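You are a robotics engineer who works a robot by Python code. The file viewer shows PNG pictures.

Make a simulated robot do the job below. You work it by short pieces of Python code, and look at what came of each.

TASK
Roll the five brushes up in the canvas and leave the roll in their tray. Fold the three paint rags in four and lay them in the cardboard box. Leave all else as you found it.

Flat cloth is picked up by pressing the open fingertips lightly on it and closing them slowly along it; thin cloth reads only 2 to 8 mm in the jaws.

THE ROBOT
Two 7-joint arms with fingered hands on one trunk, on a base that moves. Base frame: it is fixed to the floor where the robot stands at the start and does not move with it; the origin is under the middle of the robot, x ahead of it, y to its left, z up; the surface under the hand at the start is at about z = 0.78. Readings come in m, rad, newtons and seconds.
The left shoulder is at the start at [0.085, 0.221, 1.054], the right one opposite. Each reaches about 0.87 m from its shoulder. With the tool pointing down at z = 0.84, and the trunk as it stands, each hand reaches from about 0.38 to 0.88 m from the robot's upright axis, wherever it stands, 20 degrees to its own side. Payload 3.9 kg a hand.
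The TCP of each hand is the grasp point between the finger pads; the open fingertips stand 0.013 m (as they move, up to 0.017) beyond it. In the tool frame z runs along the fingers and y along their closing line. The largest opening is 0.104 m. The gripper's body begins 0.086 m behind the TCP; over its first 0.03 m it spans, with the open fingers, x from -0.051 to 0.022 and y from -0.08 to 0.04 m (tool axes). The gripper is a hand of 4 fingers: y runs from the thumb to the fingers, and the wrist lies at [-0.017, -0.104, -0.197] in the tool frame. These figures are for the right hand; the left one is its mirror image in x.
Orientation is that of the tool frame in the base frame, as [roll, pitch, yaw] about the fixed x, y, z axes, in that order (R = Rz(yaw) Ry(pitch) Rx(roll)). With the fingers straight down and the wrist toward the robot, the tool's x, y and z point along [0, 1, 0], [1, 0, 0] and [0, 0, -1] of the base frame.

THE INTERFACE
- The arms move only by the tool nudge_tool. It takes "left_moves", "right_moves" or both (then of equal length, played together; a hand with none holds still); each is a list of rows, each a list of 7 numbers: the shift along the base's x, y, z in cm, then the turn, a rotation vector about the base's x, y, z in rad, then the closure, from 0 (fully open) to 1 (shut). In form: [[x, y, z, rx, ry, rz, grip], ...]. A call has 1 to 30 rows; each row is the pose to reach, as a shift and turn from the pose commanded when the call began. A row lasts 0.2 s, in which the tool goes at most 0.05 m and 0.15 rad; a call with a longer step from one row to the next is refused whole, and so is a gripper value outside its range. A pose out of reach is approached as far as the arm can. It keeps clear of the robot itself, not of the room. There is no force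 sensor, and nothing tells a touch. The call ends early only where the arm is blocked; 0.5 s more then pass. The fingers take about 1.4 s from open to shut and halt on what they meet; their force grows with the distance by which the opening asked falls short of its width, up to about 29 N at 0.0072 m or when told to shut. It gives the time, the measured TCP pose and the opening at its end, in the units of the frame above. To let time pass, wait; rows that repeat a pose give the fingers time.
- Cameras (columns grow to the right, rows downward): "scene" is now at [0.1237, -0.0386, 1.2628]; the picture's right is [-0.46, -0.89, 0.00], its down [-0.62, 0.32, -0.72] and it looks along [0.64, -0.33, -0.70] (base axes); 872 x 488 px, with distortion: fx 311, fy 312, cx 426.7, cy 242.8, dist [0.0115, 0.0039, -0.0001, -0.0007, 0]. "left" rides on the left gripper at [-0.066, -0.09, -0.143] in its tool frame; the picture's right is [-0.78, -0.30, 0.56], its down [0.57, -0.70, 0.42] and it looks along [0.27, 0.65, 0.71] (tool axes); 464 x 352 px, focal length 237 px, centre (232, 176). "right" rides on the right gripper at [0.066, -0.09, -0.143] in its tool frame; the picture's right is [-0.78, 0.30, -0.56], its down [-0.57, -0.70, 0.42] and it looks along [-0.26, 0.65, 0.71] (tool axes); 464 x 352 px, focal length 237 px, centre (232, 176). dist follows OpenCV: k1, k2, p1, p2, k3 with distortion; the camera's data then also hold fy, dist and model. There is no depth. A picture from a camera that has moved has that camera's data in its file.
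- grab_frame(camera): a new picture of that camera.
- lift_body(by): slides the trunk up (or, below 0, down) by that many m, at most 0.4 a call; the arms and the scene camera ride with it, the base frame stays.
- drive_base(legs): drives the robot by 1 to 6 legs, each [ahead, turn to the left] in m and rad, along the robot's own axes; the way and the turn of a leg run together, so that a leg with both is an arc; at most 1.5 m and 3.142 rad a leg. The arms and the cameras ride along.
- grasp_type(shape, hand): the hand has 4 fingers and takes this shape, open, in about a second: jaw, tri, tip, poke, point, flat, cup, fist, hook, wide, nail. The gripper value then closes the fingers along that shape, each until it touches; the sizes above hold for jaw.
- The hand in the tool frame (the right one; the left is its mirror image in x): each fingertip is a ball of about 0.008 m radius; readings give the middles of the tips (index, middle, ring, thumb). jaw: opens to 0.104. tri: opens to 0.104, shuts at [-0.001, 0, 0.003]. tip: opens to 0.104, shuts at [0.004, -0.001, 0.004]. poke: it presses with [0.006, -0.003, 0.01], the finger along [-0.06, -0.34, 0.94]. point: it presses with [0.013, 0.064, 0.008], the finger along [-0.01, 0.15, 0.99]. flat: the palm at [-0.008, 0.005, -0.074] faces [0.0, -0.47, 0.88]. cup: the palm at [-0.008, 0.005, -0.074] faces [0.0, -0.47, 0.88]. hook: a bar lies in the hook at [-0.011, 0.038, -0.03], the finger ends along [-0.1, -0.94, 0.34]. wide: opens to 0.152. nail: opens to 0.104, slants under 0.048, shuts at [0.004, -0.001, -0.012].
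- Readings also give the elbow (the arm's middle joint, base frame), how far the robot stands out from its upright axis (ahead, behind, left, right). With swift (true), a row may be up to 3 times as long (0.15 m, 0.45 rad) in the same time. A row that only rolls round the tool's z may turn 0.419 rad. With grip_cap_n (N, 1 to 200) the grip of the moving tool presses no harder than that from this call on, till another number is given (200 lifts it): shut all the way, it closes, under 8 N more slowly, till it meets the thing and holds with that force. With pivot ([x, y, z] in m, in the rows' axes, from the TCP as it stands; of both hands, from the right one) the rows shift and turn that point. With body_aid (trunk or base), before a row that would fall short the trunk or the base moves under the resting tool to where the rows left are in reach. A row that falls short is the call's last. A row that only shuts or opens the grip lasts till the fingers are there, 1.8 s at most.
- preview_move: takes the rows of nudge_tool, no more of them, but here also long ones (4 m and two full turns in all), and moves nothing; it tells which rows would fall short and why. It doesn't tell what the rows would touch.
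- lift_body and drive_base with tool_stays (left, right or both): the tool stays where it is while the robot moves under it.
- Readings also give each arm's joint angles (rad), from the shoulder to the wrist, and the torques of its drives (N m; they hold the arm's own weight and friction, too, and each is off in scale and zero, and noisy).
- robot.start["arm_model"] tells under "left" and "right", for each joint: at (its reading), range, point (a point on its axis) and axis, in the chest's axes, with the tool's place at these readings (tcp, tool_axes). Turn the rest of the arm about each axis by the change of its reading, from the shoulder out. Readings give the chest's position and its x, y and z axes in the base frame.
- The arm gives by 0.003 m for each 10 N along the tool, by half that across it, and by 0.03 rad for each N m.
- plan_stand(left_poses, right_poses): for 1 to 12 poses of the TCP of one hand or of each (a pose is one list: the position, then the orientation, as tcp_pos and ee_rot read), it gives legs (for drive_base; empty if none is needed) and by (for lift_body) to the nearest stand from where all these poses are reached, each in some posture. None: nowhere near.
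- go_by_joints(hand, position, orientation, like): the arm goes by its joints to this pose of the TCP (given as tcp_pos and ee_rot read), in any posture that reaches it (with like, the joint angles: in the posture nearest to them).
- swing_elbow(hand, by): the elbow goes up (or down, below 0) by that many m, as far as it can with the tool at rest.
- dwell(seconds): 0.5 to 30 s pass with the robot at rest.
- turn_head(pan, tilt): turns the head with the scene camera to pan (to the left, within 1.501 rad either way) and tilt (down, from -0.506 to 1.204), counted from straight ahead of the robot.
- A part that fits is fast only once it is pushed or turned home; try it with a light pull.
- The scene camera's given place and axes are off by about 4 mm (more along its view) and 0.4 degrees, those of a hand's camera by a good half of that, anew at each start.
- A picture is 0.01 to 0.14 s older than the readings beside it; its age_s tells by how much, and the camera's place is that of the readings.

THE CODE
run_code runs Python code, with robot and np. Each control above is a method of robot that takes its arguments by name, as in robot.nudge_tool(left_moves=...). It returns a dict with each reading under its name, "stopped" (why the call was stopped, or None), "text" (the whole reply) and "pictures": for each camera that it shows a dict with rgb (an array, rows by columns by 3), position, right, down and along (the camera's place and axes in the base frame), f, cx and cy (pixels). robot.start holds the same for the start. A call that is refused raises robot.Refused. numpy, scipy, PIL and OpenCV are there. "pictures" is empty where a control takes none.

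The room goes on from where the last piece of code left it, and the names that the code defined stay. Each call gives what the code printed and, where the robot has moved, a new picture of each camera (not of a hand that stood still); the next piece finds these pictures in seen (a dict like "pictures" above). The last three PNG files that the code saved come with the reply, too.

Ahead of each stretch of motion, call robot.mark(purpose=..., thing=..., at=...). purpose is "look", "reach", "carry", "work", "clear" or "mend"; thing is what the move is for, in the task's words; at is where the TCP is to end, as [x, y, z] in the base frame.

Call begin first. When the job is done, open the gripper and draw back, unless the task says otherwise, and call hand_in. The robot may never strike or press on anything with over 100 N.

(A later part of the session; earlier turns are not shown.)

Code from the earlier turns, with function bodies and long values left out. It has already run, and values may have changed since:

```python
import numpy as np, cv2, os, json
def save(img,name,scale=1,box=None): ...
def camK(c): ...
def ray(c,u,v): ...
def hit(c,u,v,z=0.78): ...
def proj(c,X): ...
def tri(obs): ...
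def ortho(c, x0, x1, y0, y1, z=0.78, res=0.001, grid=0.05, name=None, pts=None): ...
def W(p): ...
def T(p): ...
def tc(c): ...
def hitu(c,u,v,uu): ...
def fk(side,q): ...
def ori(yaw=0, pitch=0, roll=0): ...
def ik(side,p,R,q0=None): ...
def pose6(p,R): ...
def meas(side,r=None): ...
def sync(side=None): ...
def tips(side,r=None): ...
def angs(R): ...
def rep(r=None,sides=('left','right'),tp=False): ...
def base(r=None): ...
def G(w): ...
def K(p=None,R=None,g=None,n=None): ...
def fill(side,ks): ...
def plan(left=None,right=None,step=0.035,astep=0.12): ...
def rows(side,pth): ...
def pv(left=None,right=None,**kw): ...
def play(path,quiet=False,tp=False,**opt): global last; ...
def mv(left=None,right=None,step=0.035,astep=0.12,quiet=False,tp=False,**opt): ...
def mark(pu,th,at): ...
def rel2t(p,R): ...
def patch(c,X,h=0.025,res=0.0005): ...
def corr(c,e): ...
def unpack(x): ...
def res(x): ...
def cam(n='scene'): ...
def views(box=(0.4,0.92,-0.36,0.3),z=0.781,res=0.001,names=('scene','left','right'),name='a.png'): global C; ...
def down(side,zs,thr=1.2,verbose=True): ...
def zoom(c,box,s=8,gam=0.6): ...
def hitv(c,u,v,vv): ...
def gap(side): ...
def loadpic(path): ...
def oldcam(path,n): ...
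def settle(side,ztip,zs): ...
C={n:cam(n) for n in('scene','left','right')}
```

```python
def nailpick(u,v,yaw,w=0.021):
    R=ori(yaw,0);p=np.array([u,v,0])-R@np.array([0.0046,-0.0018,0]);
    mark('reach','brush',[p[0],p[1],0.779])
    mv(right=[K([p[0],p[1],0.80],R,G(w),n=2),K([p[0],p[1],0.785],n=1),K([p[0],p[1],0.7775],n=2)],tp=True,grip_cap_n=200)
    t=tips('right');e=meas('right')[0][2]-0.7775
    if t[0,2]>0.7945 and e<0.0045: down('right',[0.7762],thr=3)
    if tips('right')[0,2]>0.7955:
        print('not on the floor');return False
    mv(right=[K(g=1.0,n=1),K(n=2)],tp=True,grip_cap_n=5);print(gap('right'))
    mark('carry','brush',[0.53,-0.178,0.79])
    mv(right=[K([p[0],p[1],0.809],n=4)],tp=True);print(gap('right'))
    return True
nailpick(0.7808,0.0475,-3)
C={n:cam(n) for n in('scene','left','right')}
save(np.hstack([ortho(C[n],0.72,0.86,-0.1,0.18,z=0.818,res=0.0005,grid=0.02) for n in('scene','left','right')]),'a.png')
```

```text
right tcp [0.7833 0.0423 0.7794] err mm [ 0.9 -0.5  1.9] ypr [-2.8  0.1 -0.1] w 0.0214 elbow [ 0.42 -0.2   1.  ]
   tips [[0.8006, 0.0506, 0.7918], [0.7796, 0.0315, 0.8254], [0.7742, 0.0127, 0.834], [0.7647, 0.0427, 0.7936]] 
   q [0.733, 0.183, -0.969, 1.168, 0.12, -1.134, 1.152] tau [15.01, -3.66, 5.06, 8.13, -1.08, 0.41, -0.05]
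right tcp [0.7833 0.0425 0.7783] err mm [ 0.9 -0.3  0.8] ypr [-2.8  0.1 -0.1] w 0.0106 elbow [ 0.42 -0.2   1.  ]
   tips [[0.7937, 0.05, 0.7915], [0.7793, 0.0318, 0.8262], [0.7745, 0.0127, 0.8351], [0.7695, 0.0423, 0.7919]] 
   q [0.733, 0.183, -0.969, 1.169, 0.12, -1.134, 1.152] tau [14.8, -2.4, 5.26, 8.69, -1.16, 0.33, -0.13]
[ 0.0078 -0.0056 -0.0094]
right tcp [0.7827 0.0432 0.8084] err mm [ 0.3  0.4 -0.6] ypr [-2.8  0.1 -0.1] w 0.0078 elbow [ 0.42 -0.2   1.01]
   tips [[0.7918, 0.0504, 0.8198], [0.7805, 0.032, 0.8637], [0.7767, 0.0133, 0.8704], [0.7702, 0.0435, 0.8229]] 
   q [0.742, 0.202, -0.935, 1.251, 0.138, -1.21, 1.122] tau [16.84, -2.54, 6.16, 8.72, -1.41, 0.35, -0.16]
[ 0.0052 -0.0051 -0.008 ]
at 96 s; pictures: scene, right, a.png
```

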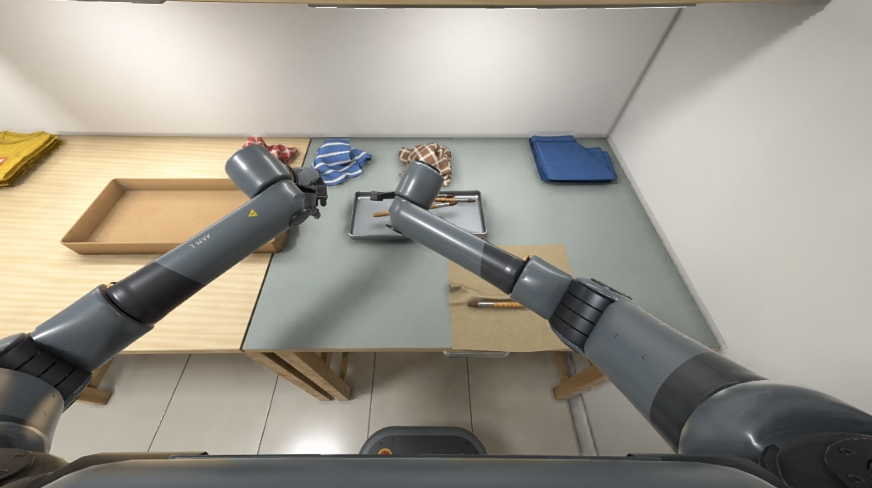

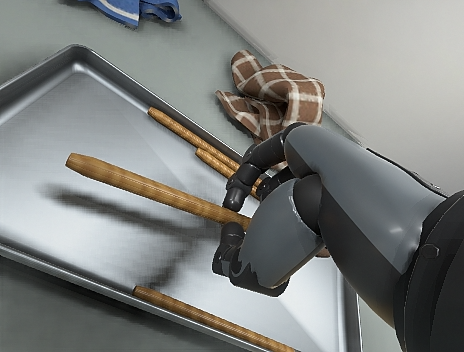

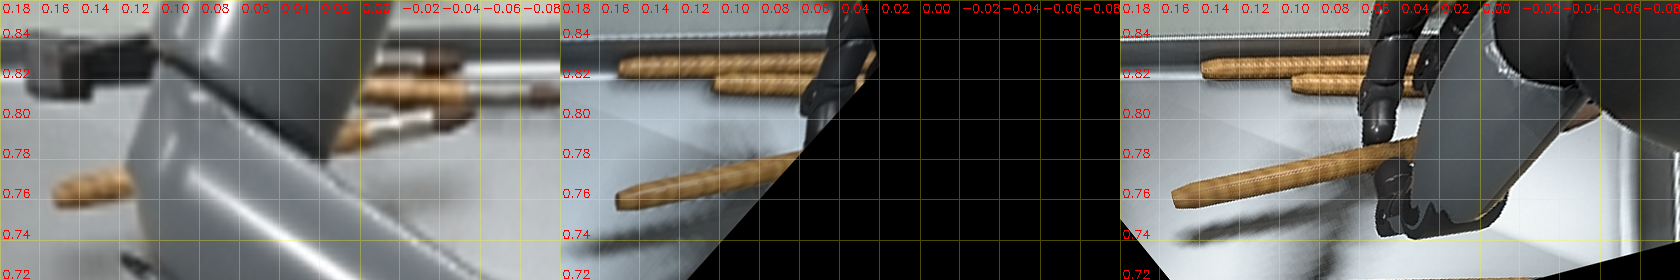

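```python
mv(right=[K([0.76,0.025,0.828],ori(-6,0),n=1),K([0.55,-0.16,0.825],ori(-16,0),n=8),K([0.528,-0.178,0.806],n=2),K([0.528,-0.178,0.79],n=2)],
   left=[K([0.74,0.27,0.87]),K([0.81,0.05,0.85],g=G(0.03)),K([0.826,0.0,0.835]),K([0.828,-0.012,0.822])],tp=True)
print(gap('right'))
C={n:cam(n) for n in('scene','left','right')}
save(np.hstack([ortho(C[n],0.43,0.64,-0.34,-0.01,z=0.798,res=0.0006,grid=0.02) for n in('scene','right')]),'a.png')
save(ortho(C['left'],0.68,0.89,-0.15,0.2,z=0.787,res=0.0005,grid=0.02),'b.png')
```

```text
left tcp [ 0.8283 -0.0126  0.8233] err mm [ 0.3 -0.6  1.3] ypr [ 0.  -0.  -0.1] w 0.0302 elbow [0.45 0.23 1.04]
   tips [[0.8504, -0.0216, 0.8184], [0.8509, -0.0014, 0.8194], [0.822, 0.0168, 0.8779], [0.8058, -0.0119, 0.8197]] 
   q [0.918, 0.14, -0.972, 1.007, 0.283, -1.094, 1.063] tau [15.94, 1.42, 6.4, 5.45, -1.1, 0.45, 0.33]
right tcp [ 0.53   -0.1794  0.7912] err mm [ 2.  -1.4  1.2] ypr [-16.1  -0.3   0.1] w 0.0077 elbow [ 0.18 -0.41  1.  ]
   tips [[0.5406, -0.1746, 0.8026], [0.5257, -0.1901, 0.8465], [0.5177, -0.2074, 0.8532], [0.5181, -0.1763, 0.8058]] 
   q [-0.171, 0.881, -0.777, 2.286, -0.178, -1.304, 1.347] tau [5.2, 2.5, 4.83, 10.08, -1.53, 0.4, -0.07]
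[ 0.0052 -0.0051 -0.008 ]
at 99 s; pictures: scene, right, left, a.png, b.png
```

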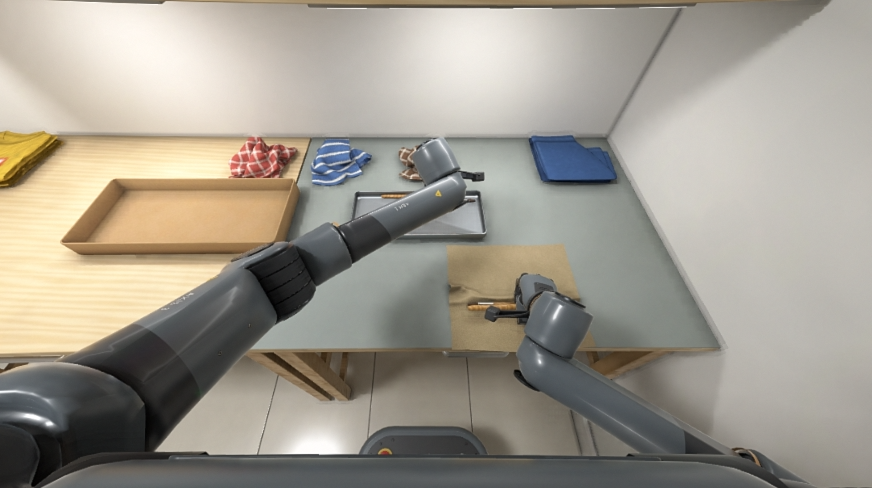

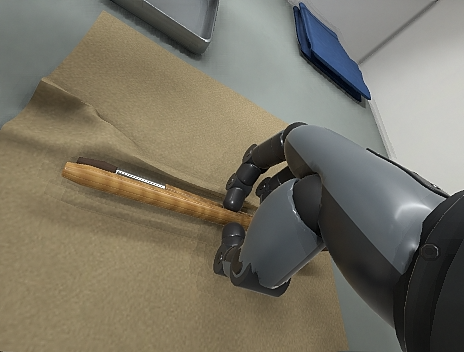

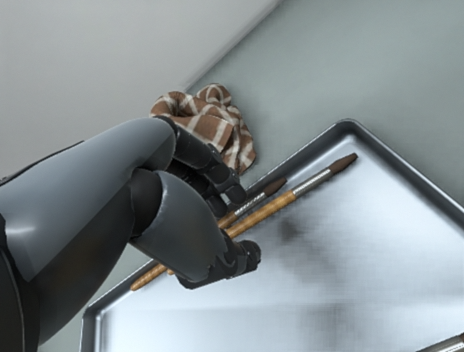

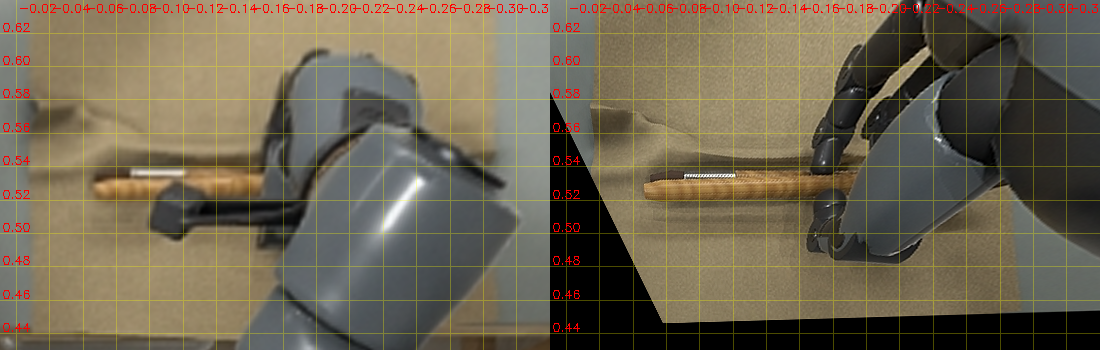

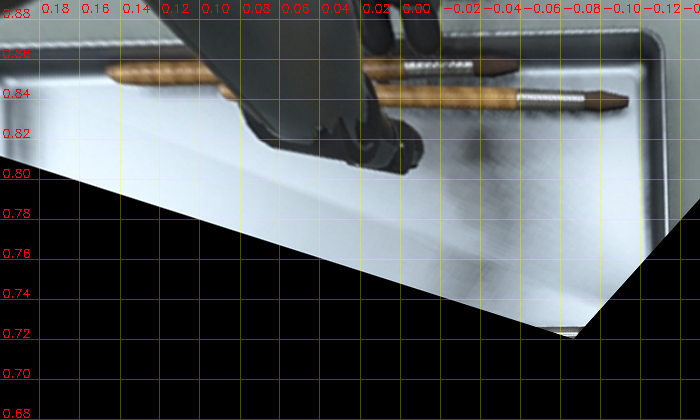

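```python
mark('clear','brush',[0.56,-0.17,0.835])
mv(right=[K([0.527,-0.178,0.7885],n=1),K(g=G(0.021),n=2),K(n=2),K([0.529,-0.178,0.812],n=3),K([0.56,-0.17,0.835],ori(-14,0),n=4),K(n=2)],
   left=[K([0.827,-0.012,0.812],n=1),K([0.827,-0.012,0.802],n=2),K([0.824,-0.012,0.7975],g=G(0.024),n=2),K([0.815,-0.012,0.798],g=G(0.0135),n=3),K([0.785,-0.012,0.7985],n=4),K(n=2)],quiet=True)
C={n:cam(n) for n in('scene','right')}
save(np.hstack([ortho(C[n],0.43,0.64,-0.34,-0.01,z=0.786,res=0.0006,grid=0.02) for n in('scene','right')]),'b.png')
mark('reach','brush',[0.787,-0.016,0.779])
mv(left=[K([0.785,-0.012,0.804],g=G(0.02),n=2),K([0.784,-0.005,0.835],n=1),K([0.76,0.13,0.855],n=3),K([0.745,0.215,0.86],n=3),K(n=2)],
   right=[K(n=2),K(n=1),K([0.62,-0.15,0.845],n=3),K([0.73,-0.07,0.84],n=3),K([0.787,-0.016,0.825],ori(-12,0),G(0.02),n=2)],quiet=True)
C={n:cam(n) for n in('scene','left','right')}
save(np.hstack([ortho(C[n],0.70,0.88,-0.14,0.18,z=0.787,res=0.0005,grid=0.02) for n in('scene','left','right')]),'a.png')
```

```text
at 105 s; pictures: scene, right, left, b.png, a.png
```

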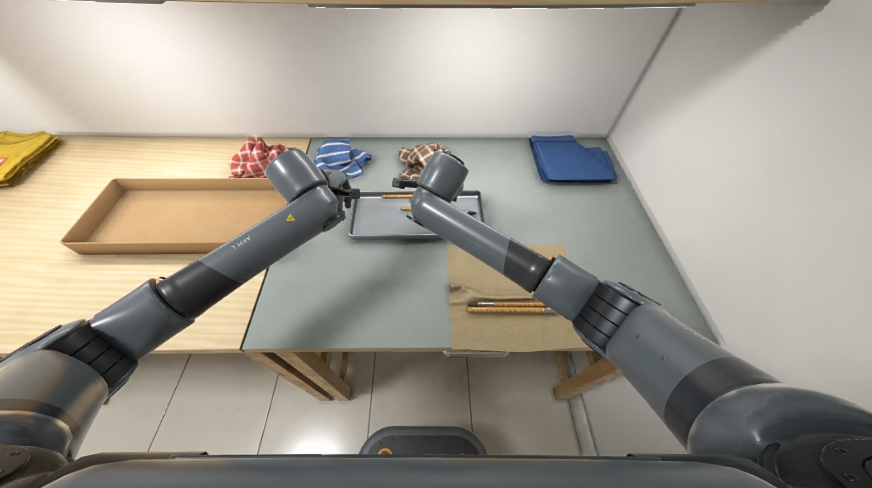

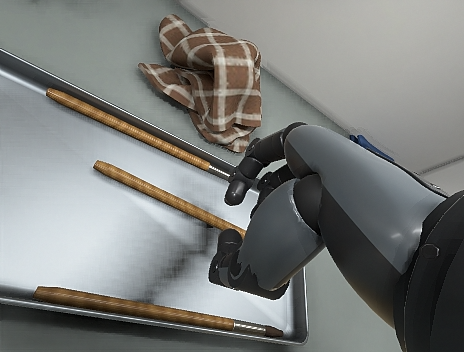

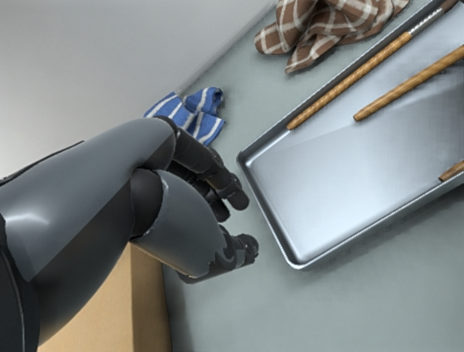

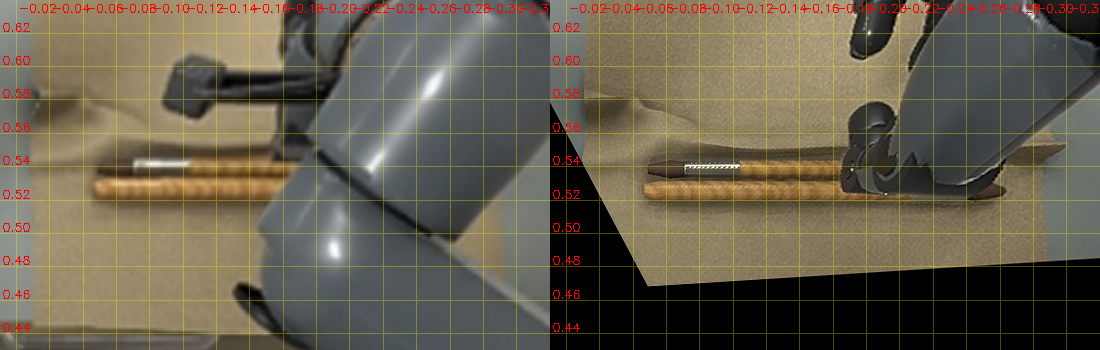

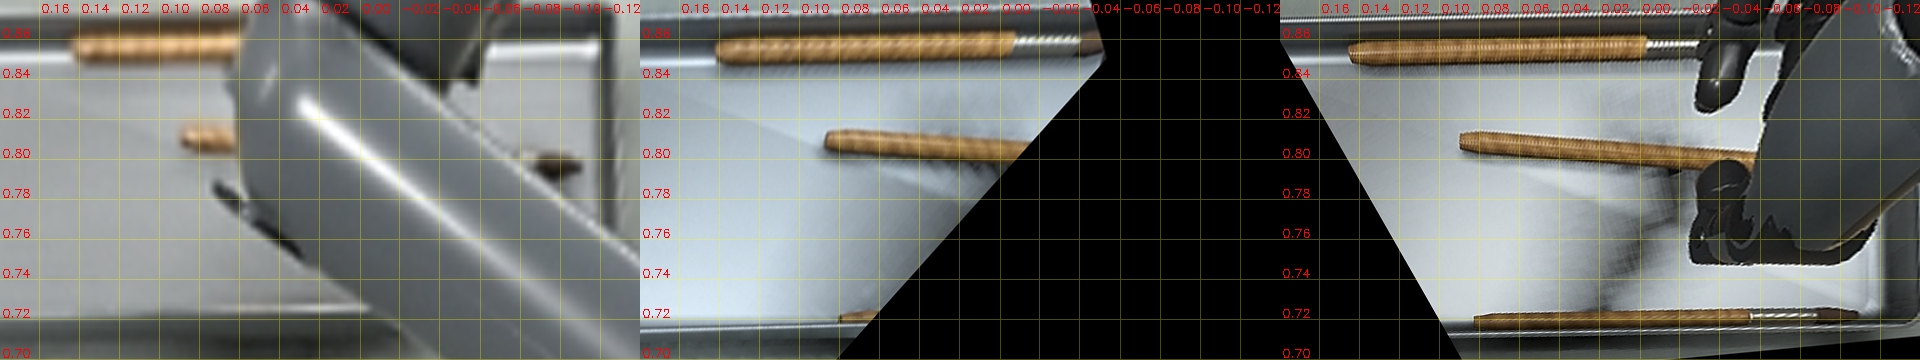

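```python
mv(right=[K([0.802,-0.015,0.815],ori(-16,0),n=1)],quiet=True)
ok=nailpick(0.8015,-0.010,-16,0.019)
C={n:cam(n) for n in('scene','left','right')}
save(np.hstack([ortho(C[n],0.73,0.87,-0.14,0.14,z=0.817,res=0.0005,grid=0.02) for n in('scene','left','right')]),'a.png')
```

```text
right tcp [ 0.8026 -0.0158  0.7792] err mm [ 0.7 -0.9  1.7] ypr [-15.7   0.1   0.2] w 0.0208 elbow [ 0.42 -0.21  1.  ]
   tips [[0.8207, -0.0109, 0.7919], [0.7964, -0.0252, 0.8252], [0.7873, -0.0436, 0.833], [0.7849, -0.0103, 0.7916]] 
   q [0.73, 0.225, -0.916, 1.141, 0.098, -1.204, 1.283] tau [16.1, -1.61, 5.17, 8.51, -1.14, 0.2, -0.12]
right tcp [ 0.8023 -0.0155  0.7791] err mm [ 0.3 -0.6  1.6] ypr [-15.8   0.    0.1] w 0.0075 elbow [ 0.42 -0.21  1.  ]
   tips [[0.8129, -0.0104, 0.792], [0.7961, -0.0249, 0.8251], [0.787, -0.0433, 0.8329], [0.7898, -0.0112, 0.7929]] 
   q [0.73, 0.225, -0.916, 1.141, 0.098, -1.203, 1.283] tau [15.45, -2.12, 5.04, 8.32, -1.36, 0.27, -0.09]
[ 0.006  -0.0062 -0.0099]
right tcp [ 0.801  -0.0155  0.8091] err mm [-0.9 -0.6  0.1] ypr [-15.7  -0.1   0.1] w 0.0051 elbow [ 0.42 -0.22  1.01]
   tips [[0.8103, -0.0103, 0.8215], [0.7954, -0.0251, 0.8641], [0.7869, -0.0424, 0.8713], [0.7893, -0.0123, 0.8237]] 
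   q [0.745, 0.258, -0.902, 1.23, 0.129, -1.278, 1.265] tau [16.72, -1.4, 6.09, 8.53, -1.47, 0.33, -0.12]
[ 0.0037 -0.0067 -0.0102]
at 110 s; pictures: scene, right, a.png
```

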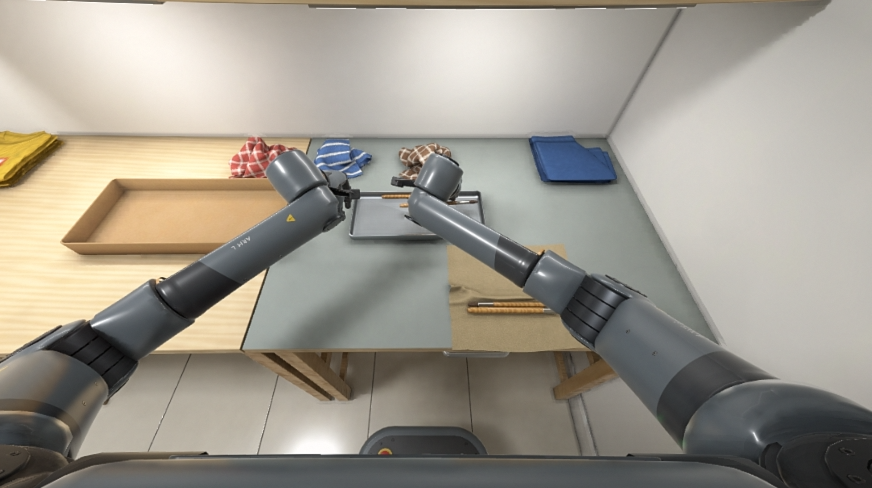

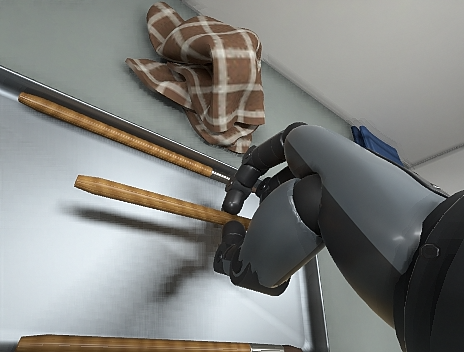

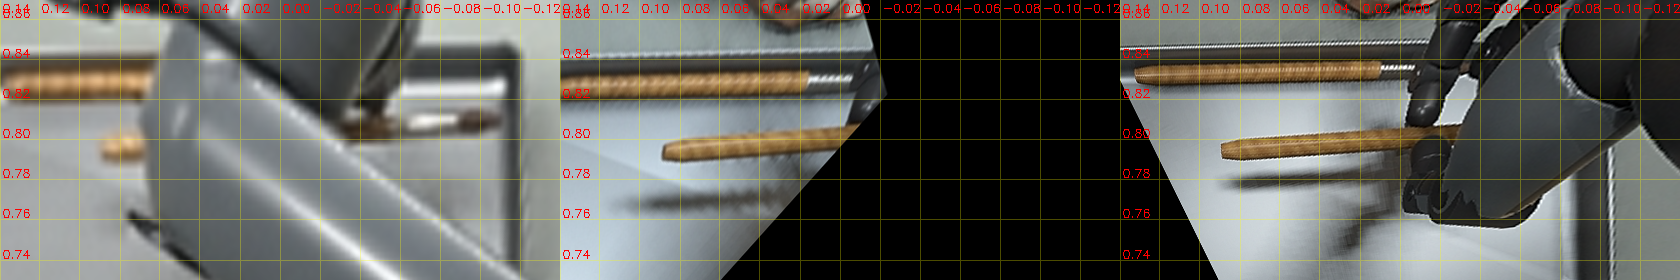

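```python
Rp=ori(0,-20)
def tcp_for(tip,R,local): return np.array(tip)-R@np.array(local)
pl=tcp_for([0.726,-0.012,0.82],Rp,[0.001,0.023,0.004]);print(pl)
mv(right=[K([0.775,-0.03,0.828],ori(-17,0),n=1),K([0.535,-0.165,0.825],ori(-20.5,0),n=8),K([0.514,-0.181,0.806],n=2),K([0.514,-0.181,0.791],n=2)],
   left=[K([0.745,0.215,0.86]),K(pl+[0.005,0.07,0.025],Rp,g=G(0.03)),K(pl+[0,0.02,0.01]),K(pl)],tp=True)
print(gap('right'))
C={n:cam(n) for n in('scene','left','right')}
save(np.hstack([ortho(C[n],0.43,0.64,-0.34,-0.01,z=0.799,res=0.0006,grid=0.02) for n in('scene','right')]),'a.png')
save(np.hstack([ortho(C['left'],0.68,0.78,-0.14,0.1,z=z,res=0.0003,grid=0.01) for z in(0.787,0.80)]),'b.png')
```

```text
[ 0.7058 -0.013   0.8316]
left tcp [ 0.7058 -0.0115  0.8307] err mm [ 0.   1.5 -0.9] ypr [ -0.1 -20.    0.1] w 0.0293 elbow [0.44 0.26 1.02]
   tips [[0.7263, -0.0207, 0.8196], [0.7266, -0.0008, 0.819], [0.7177, 0.0183, 0.8839], [0.6833, -0.011, 0.8355]] 
   q [0.815, 0.248, -0.939, 1.414, 0.541, -1.52, 1.059] tau [13.61, 1.19, 7.58, 6.11, -1.11, 0.29, 0.28]
right tcp [ 0.5135 -0.1815  0.7912] err mm [-0.5 -0.5  0.2] ypr [-20.3   0.    0.2] w 0.0048 elbow [ 0.17 -0.41  1.01]
   tips [[0.5231, -0.177, 0.8036], [0.5086, -0.1911, 0.8475], [0.4983, -0.2085, 0.8545], [0.502, -0.1774, 0.8058]] 
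   q [-0.187, 0.902, -0.813, 2.313, -0.225, -1.36, 1.45] tau [4.84, 3.04, 4.82, 9.98, -1.45, 0.29, -0.18]
[ 0.0037 -0.005  -0.0086]
at 113 s; pictures: scene, right, left, a.png, b.png
```

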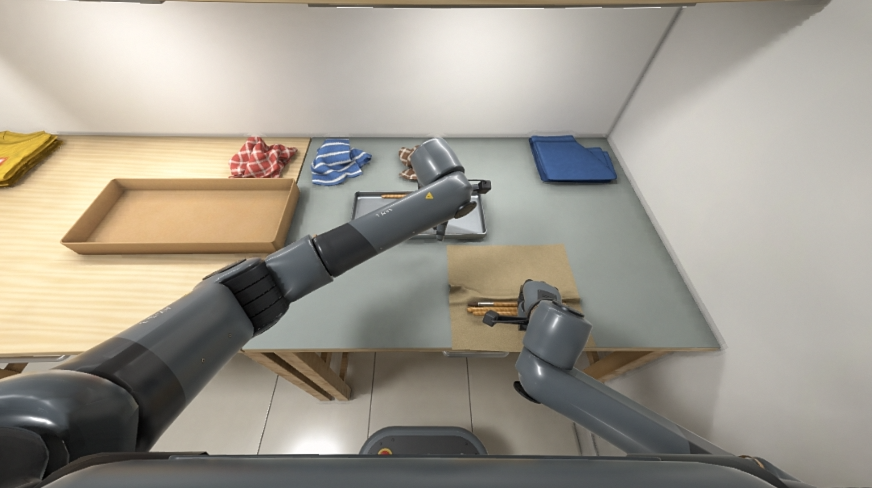

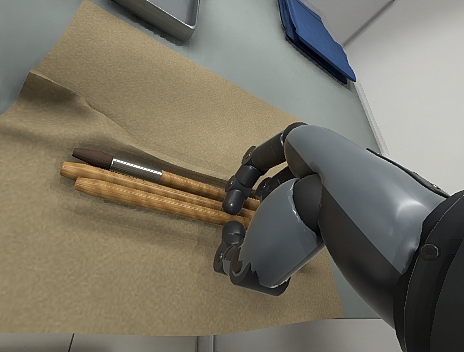

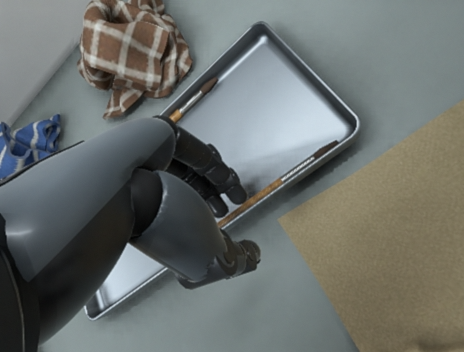

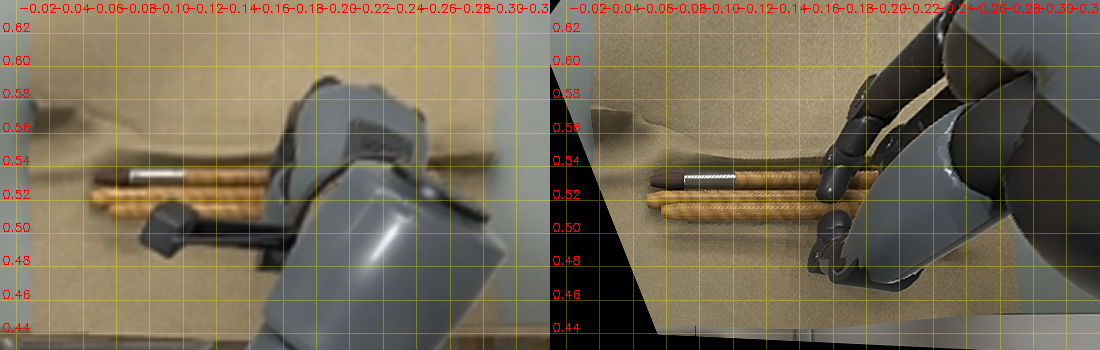

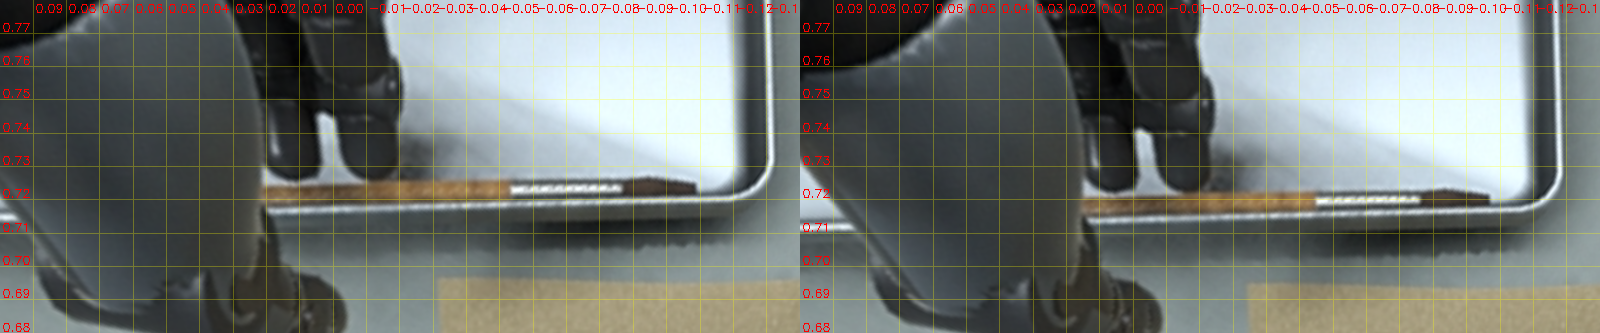

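```python
mark('clear','brush',[0.56,-0.17,0.835])
p1=pl+[-0.003,0,-0.0195]
mv(right=[K([0.514,-0.181,0.7895],n=1),K(g=G(0.02),n=2),K(n=1),K([0.516,-0.18,0.812],n=2),K([0.56,-0.17,0.835],ori(-14,0),n=3)],
   left=[K(pl+[-0.003,0,-0.008],n=1),K(p1,n=2),K(n=1),K(p1+[0.008,0,0],n=2),K(p1+[0.02,0,0.003],n=3)],tp=True)
C={n:cam(n) for n in('scene','left','right')}
save(np.hstack([ortho(C[n],0.43,0.64,-0.34,-0.01,z=0.786,res=0.0006,grid=0.02) for n in('scene','right')]),'a.png')
save(np.hstack([ortho(C[n],0.68,0.88,-0.15,0.2,z=0.787,res=0.0005,grid=0.02) for n in('scene','left')]),'b.png')
```

```text
left tcp [ 0.7214 -0.0118  0.8137] err mm [-1.3  1.2 -1.4] ypr [ -0.  -20.    0.1] w 0.0293 elbow [0.44 0.25 1.03]
   tips [[0.742, -0.021, 0.8026], [0.7407, -0.0005, 0.802], [0.7333, 0.0181, 0.8669], [0.6989, -0.0113, 0.8185]] 
   q [0.836, 0.215, -0.948, 1.299, 0.545, -1.449, 1.028] tau [15.25, 0.59, 6.75, 5.54, -1.11, 0.32, 0.21]
right tcp [ 0.5626 -0.1709  0.8362] err mm [ 2.6 -0.9  1.2] ypr [-14.    0.1  -0.1] w 0.0203 elbow [ 0.22 -0.41  1.01]
   tips [[0.5804, -0.1654, 0.8482], [0.5569, -0.1805, 0.8821], [0.5483, -0.1989, 0.8897], [0.5458, -0.1665, 0.8489]] 
   q [-0.028, 0.908, -0.75, 2.337, -0.028, -1.4, 1.299] tau [6.78, 3.17, 5.85, 10.19, -1.61, 0.31, -0.08]
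at 115 s; pictures: scene, right, left, a.png, b.png
```

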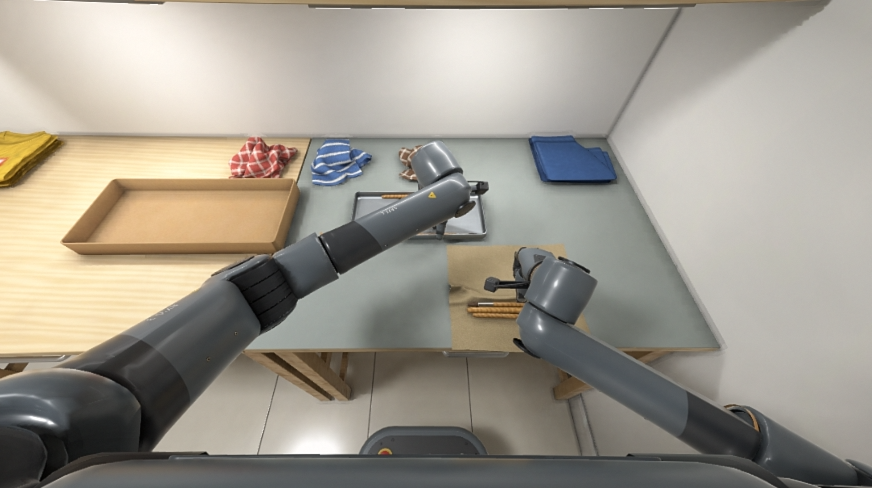

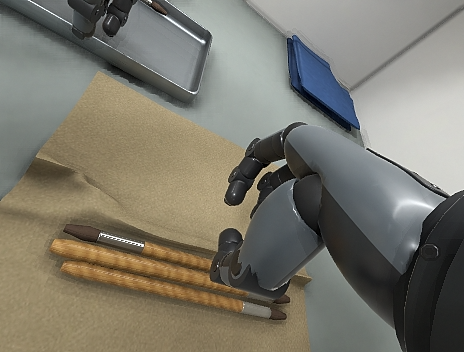

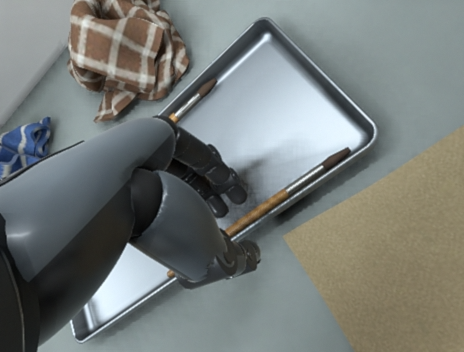

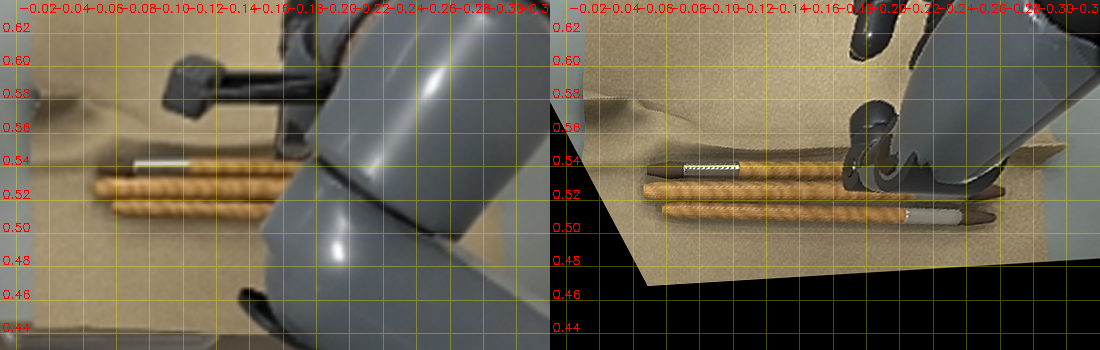

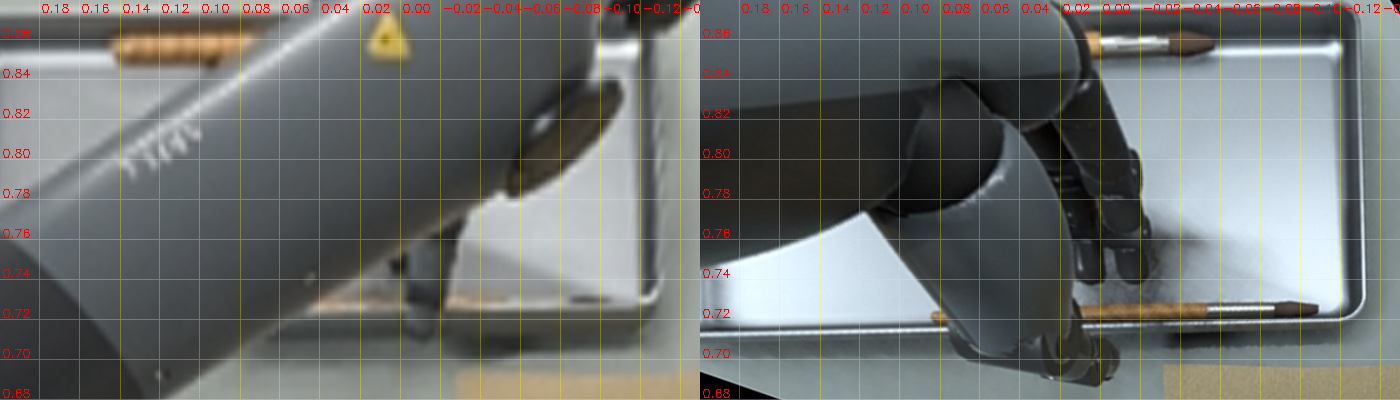

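```python
mark('work','brush',[0.75,-0.012,0.806])
p1=pl+[-0.0035,0,-0.021]
mv(left=[K(pl+[-0.0035,0,-0.009],n=2),K(p1,n=2)],tp=True)
L=cam('left')
mv(left=[K(p1+[0.006,0,-0.002],n=2),K(p1+[0.014,0,-0.003],n=2)],tp=True)
C={n:cam(n) for n in('scene','left')}
save(np.hstack([ortho(c,0.68,0.80,-0.15,0.12,z=0.787,res=0.0004,grid=0.01) for c in(L,C['left'])]),'b.png')
```

```text
left tcp [ 0.7023 -0.0118  0.8104] err mm [ 0.   1.2 -0.2] ypr [  0.1 -19.7   0. ] w 0.0302 elbow [0.43 0.26 1.02]
   tips [[0.7218, -0.0212, 0.7995], [0.7216, -0.0005, 0.7988], [0.7137, 0.0181, 0.8636], [0.6797, -0.0113, 0.8151]] 
   q [0.796, 0.246, -0.972, 1.389, 0.525, -1.471, 1.073] tau [11.9, -1.39, 5.83, 5.14, -0.48, 0.35, 0.24]
left tcp [ 0.7164 -0.0117  0.8122] err mm [0.1 1.3 4.6] ypr [ -0.1 -19.6   0. ] w 0.0287 elbow [0.44 0.26 1.03]
   tips [[0.7339, -0.0202, 0.8023], [0.7366, -0.0006, 0.8001], [0.7279, 0.0182, 0.8654], [0.6938, -0.0111, 0.8168]] 
   q [0.827, 0.227, -0.965, 1.321, 0.539, -1.442, 1.047] tau [9.58, 1.71, 4.01, 2.73, -0.3, 0.2, 0.13]
at 118 s; pictures: scene, left, b.png
```

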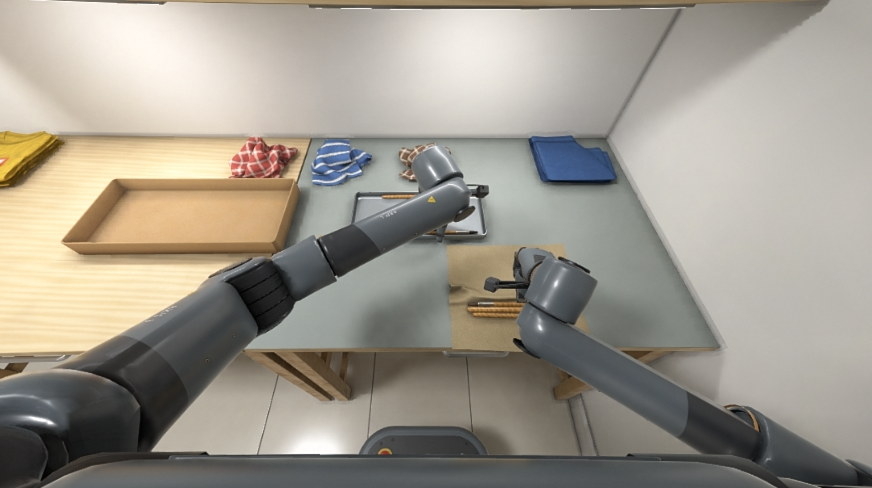

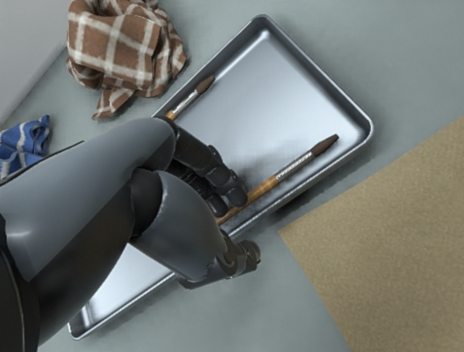

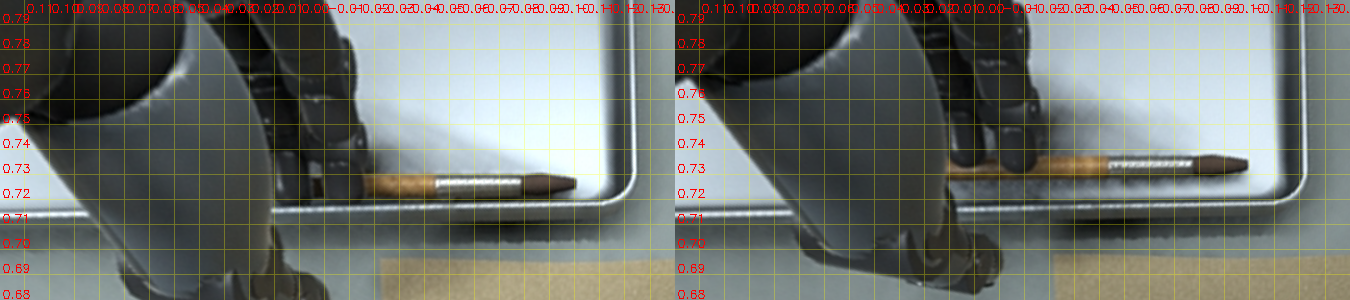

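```python
mv(left=[K([0.713,-0.013,0.82],n=1),K([0.7015,-0.013,0.812],ori(0,0),n=3),K([0.702,-0.013,0.798],n=2),K([0.713,-0.013,0.798],g=G(0.052),n=6),K([0.7175,-0.013,0.798],g=G(0.062),n=5),K(n=1)],quiet=True)
mark('reach','brush',[0.78,-0.018,0.779])
mv(left=[K([0.715,-0.005,0.835],n=2),K([0.735,0.13,0.855],g=G(0.03),n=3),K([0.745,0.215,0.86],n=3),K(n=2)],
   right=[K(n=2),K([0.62,-0.15,0.845],n=3),K([0.73,-0.07,0.84],n=3),K([0.78,-0.018,0.825],ori(-14,0),G(0.019),n=2)],quiet=True)
C={n:cam(n) for n in('scene','left','right')}
save(np.hstack([ortho(C[n],0.70,0.88,-0.14,0.18,z=0.787,res=0.0005,grid=0.02) for n in('scene','left','right')]),'a.png')
```

```text
at 124 s; pictures: scene, right, left, a.png
```

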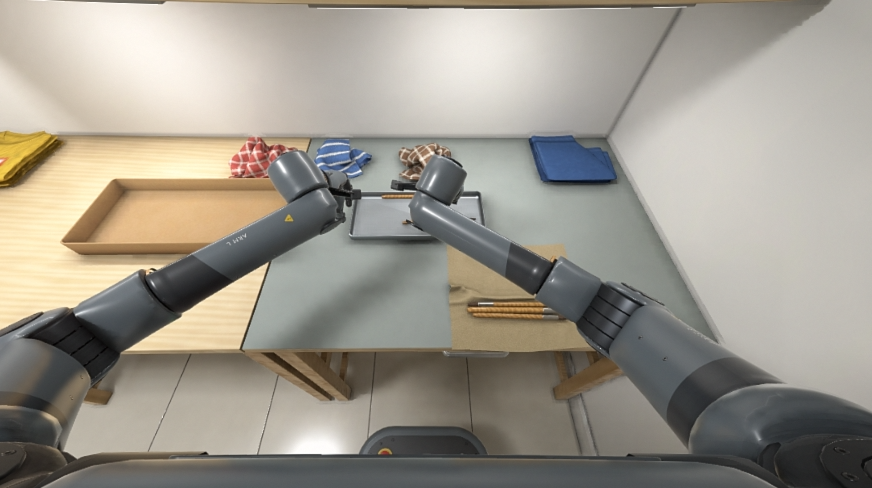

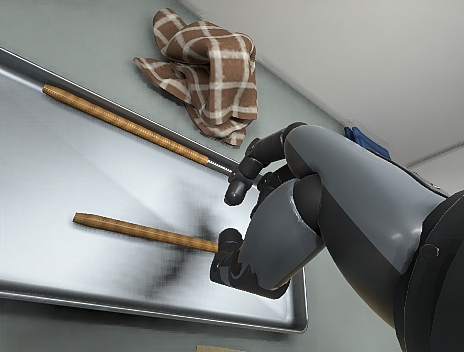

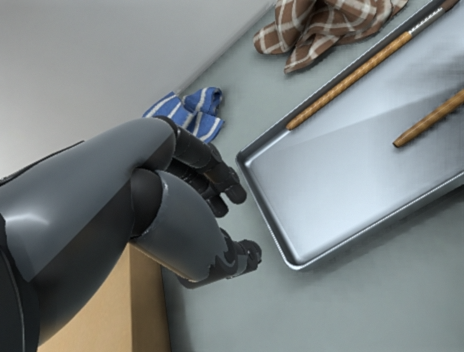

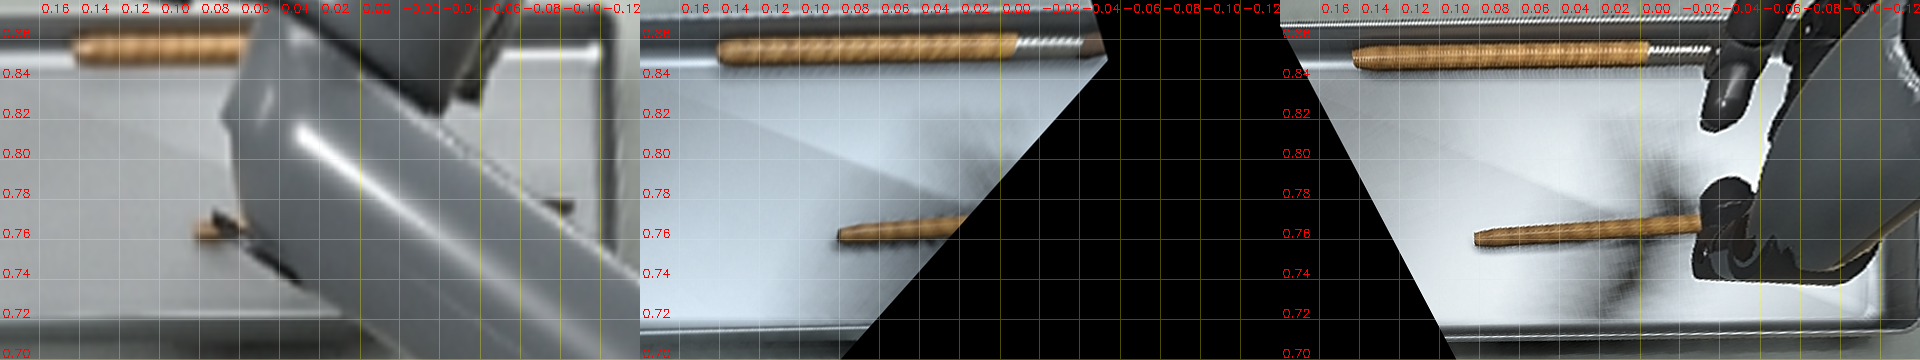

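```python
mv(right=[K([0.772,-0.017,0.815],ori(-10,0),n=1)],quiet=True)
ok=nailpick(0.7695,-0.012,-10,0.019)
C={n:cam(n) for n in('scene','left','right')}
save(np.hstack([ortho(C[n],0.70,0.84,-0.14,0.14,z=0.817,res=0.0005,grid=0.02) for n in('scene','left','right')]),'a.png')
```

```text
right tcp [ 0.7706 -0.0167  0.7798] err mm [0.2 0.2 2.3] ypr [-9.8  0.1  0. ] w 0.0204 elbow [ 0.4  -0.24  0.99]
   tips [[0.7879, -0.0099, 0.7918], [0.7656, -0.0267, 0.8257], [0.7584, -0.0457, 0.8333], [0.7535, -0.0135, 0.7925]] 
   q [0.651, 0.323, -0.953, 1.337, 0.106, -1.21, 1.237] tau [14.1, -1.01, 5.81, 7.89, -1.17, 0.36, -0.04]
right tcp [ 0.7717 -0.0168  0.7795] err mm [ 1.2 -0.   2. ] ypr [-9.8  0.2  0.1] w 0.0053 elbow [ 0.4  -0.24  0.99]
   tips [[0.7797, -0.0096, 0.7922], [0.7666, -0.0277, 0.8263], [0.7597, -0.0443, 0.8345], [0.7588, -0.0138, 0.7942]] 
   q [0.651, 0.323, -0.953, 1.335, 0.105, -1.21, 1.237] tau [13.93, -1.58, 5.37, 7.46, -1.15, 0.19, -0.14]
[ 0.0039 -0.0058 -0.0098]
right tcp [ 0.7726 -0.0183  0.8098] err mm [ 2.1 -1.5  0.8] ypr [-9.8  0.1  0. ] w 0.0033 elbow [ 0.41 -0.25  1.  ]
   tips [[0.7806, -0.0111, 0.8225], [0.7676, -0.0287, 0.8654], [0.7612, -0.0473, 0.8722], [0.7608, -0.0165, 0.8233]] 
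   q [0.672, 0.354, -0.935, 1.419, 0.143, -1.283, 1.22] tau [16.02, -0.73, 7.17, 8.66, -1.41, 0.29, -0.2]
[ 0.0026 -0.0071 -0.0102]
at 129 s; pictures: scene, right, a.png
```

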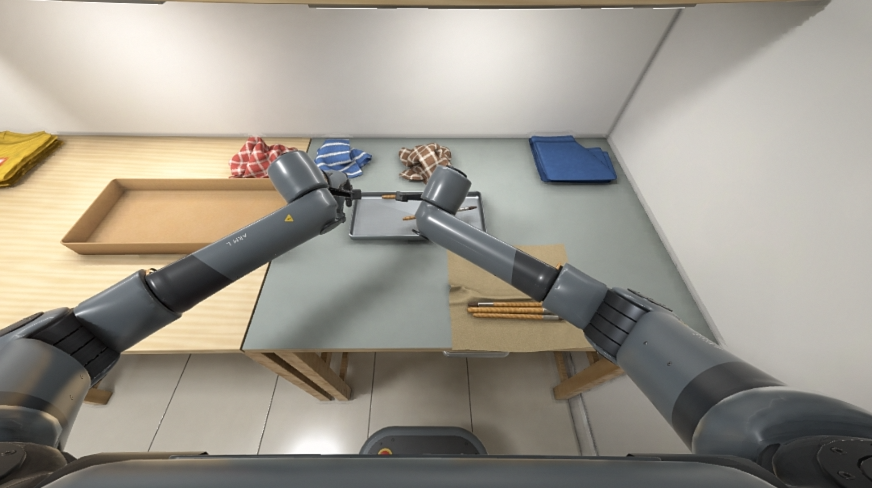

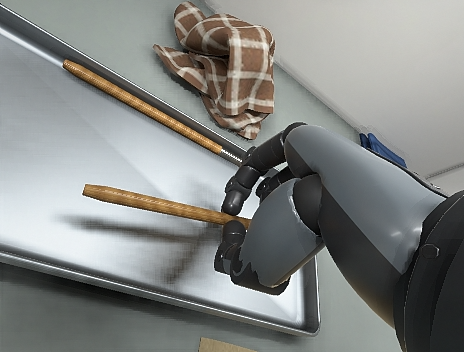

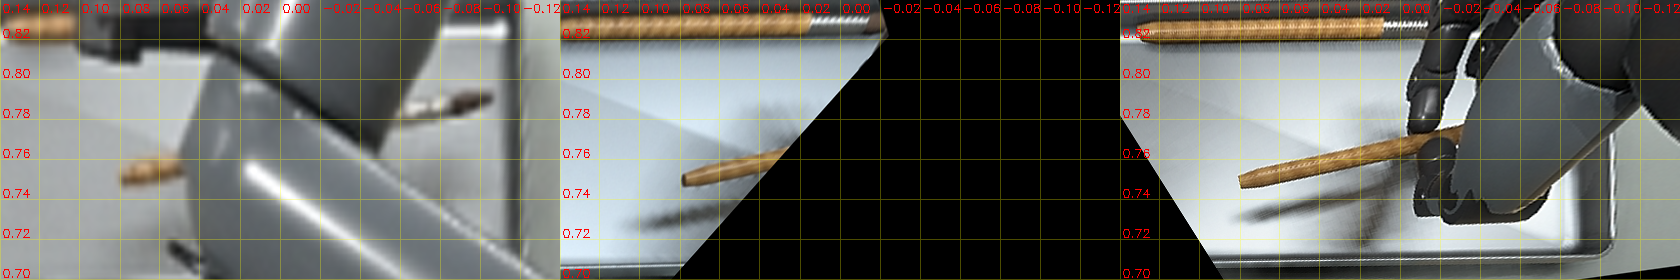

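```python
Rp=ori(0,20)
pl=tcp_for([0.849,0.044,0.82],Rp,[0.0,-0.018,0.004]);print(pl)
mv(right=[K([0.75,-0.03,0.828],ori(-12,0),n=1),K([0.54,-0.165,0.828],ori(-23,0),n=8),K([0.52,-0.18,0.808],n=2),K([0.52,-0.18,0.7935],n=2)],
   left=[K([0.745,0.215,0.86]),K(pl+[-0.025,0.04,0.025],Rp,g=G(0.02)),K(pl+[-0.005,0.01,0.01]),K(pl)],tp=True)
print(gap('right'))
C={n:cam(n) for n in('scene','left','right')}
save(np.hstack([ortho(C[n],0.43,0.64,-0.34,-0.01,z=0.80,res=0.0006,grid=0.02) for n in('scene','right')]),'a.png')
save(np.hstack([ortho(C['left'],0.80,0.90,-0.1,0.16,z=z,res=0.0004,grid=0.01) for z in(0.787,0.80)]),'b.png')
```

```text
[0.8645 0.044  0.8299]
left tcp [0.8633 0.0432 0.8269] err mm [-1.3 -0.8 -3. ] ypr [ 0.  20.  -0.2] w 0.0209 elbow [0.43 0.28 1.02]
   tips [[0.8815, 0.0356, 0.8297], [0.8818, 0.0543, 0.8292], [0.8381, 0.0733, 0.8751], [0.8465, 0.043, 0.8174]] 
   q [0.768, 0.29, -1.0, 1.108, -0.164, -0.855, 1.328] tau [15.24, 1.81, 7.25, 5.85, -1.1, 0.45, 0.29]
right tcp [ 0.5205 -0.1809  0.794 ] err mm [ 0.5 -0.9  0.5] ypr [-23.2   0.    0. ] w 0.003 elbow [ 0.18 -0.41  1.01]
   tips [[0.53, -0.1757, 0.8067], [0.5134, -0.1899, 0.8496], [0.5029, -0.2065, 0.8564], [0.5095, -0.1764, 0.8075]] 
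   q [-0.14, 0.899, -0.831, 2.304, -0.202, -1.408, 1.494] tau [5.16, 2.89, 4.84, 9.62, -1.61, 0.29, -0.06]
[ 0.0026 -0.0071 -0.0102]
at 132 s; pictures: scene, right, left, a.png, b.png
```

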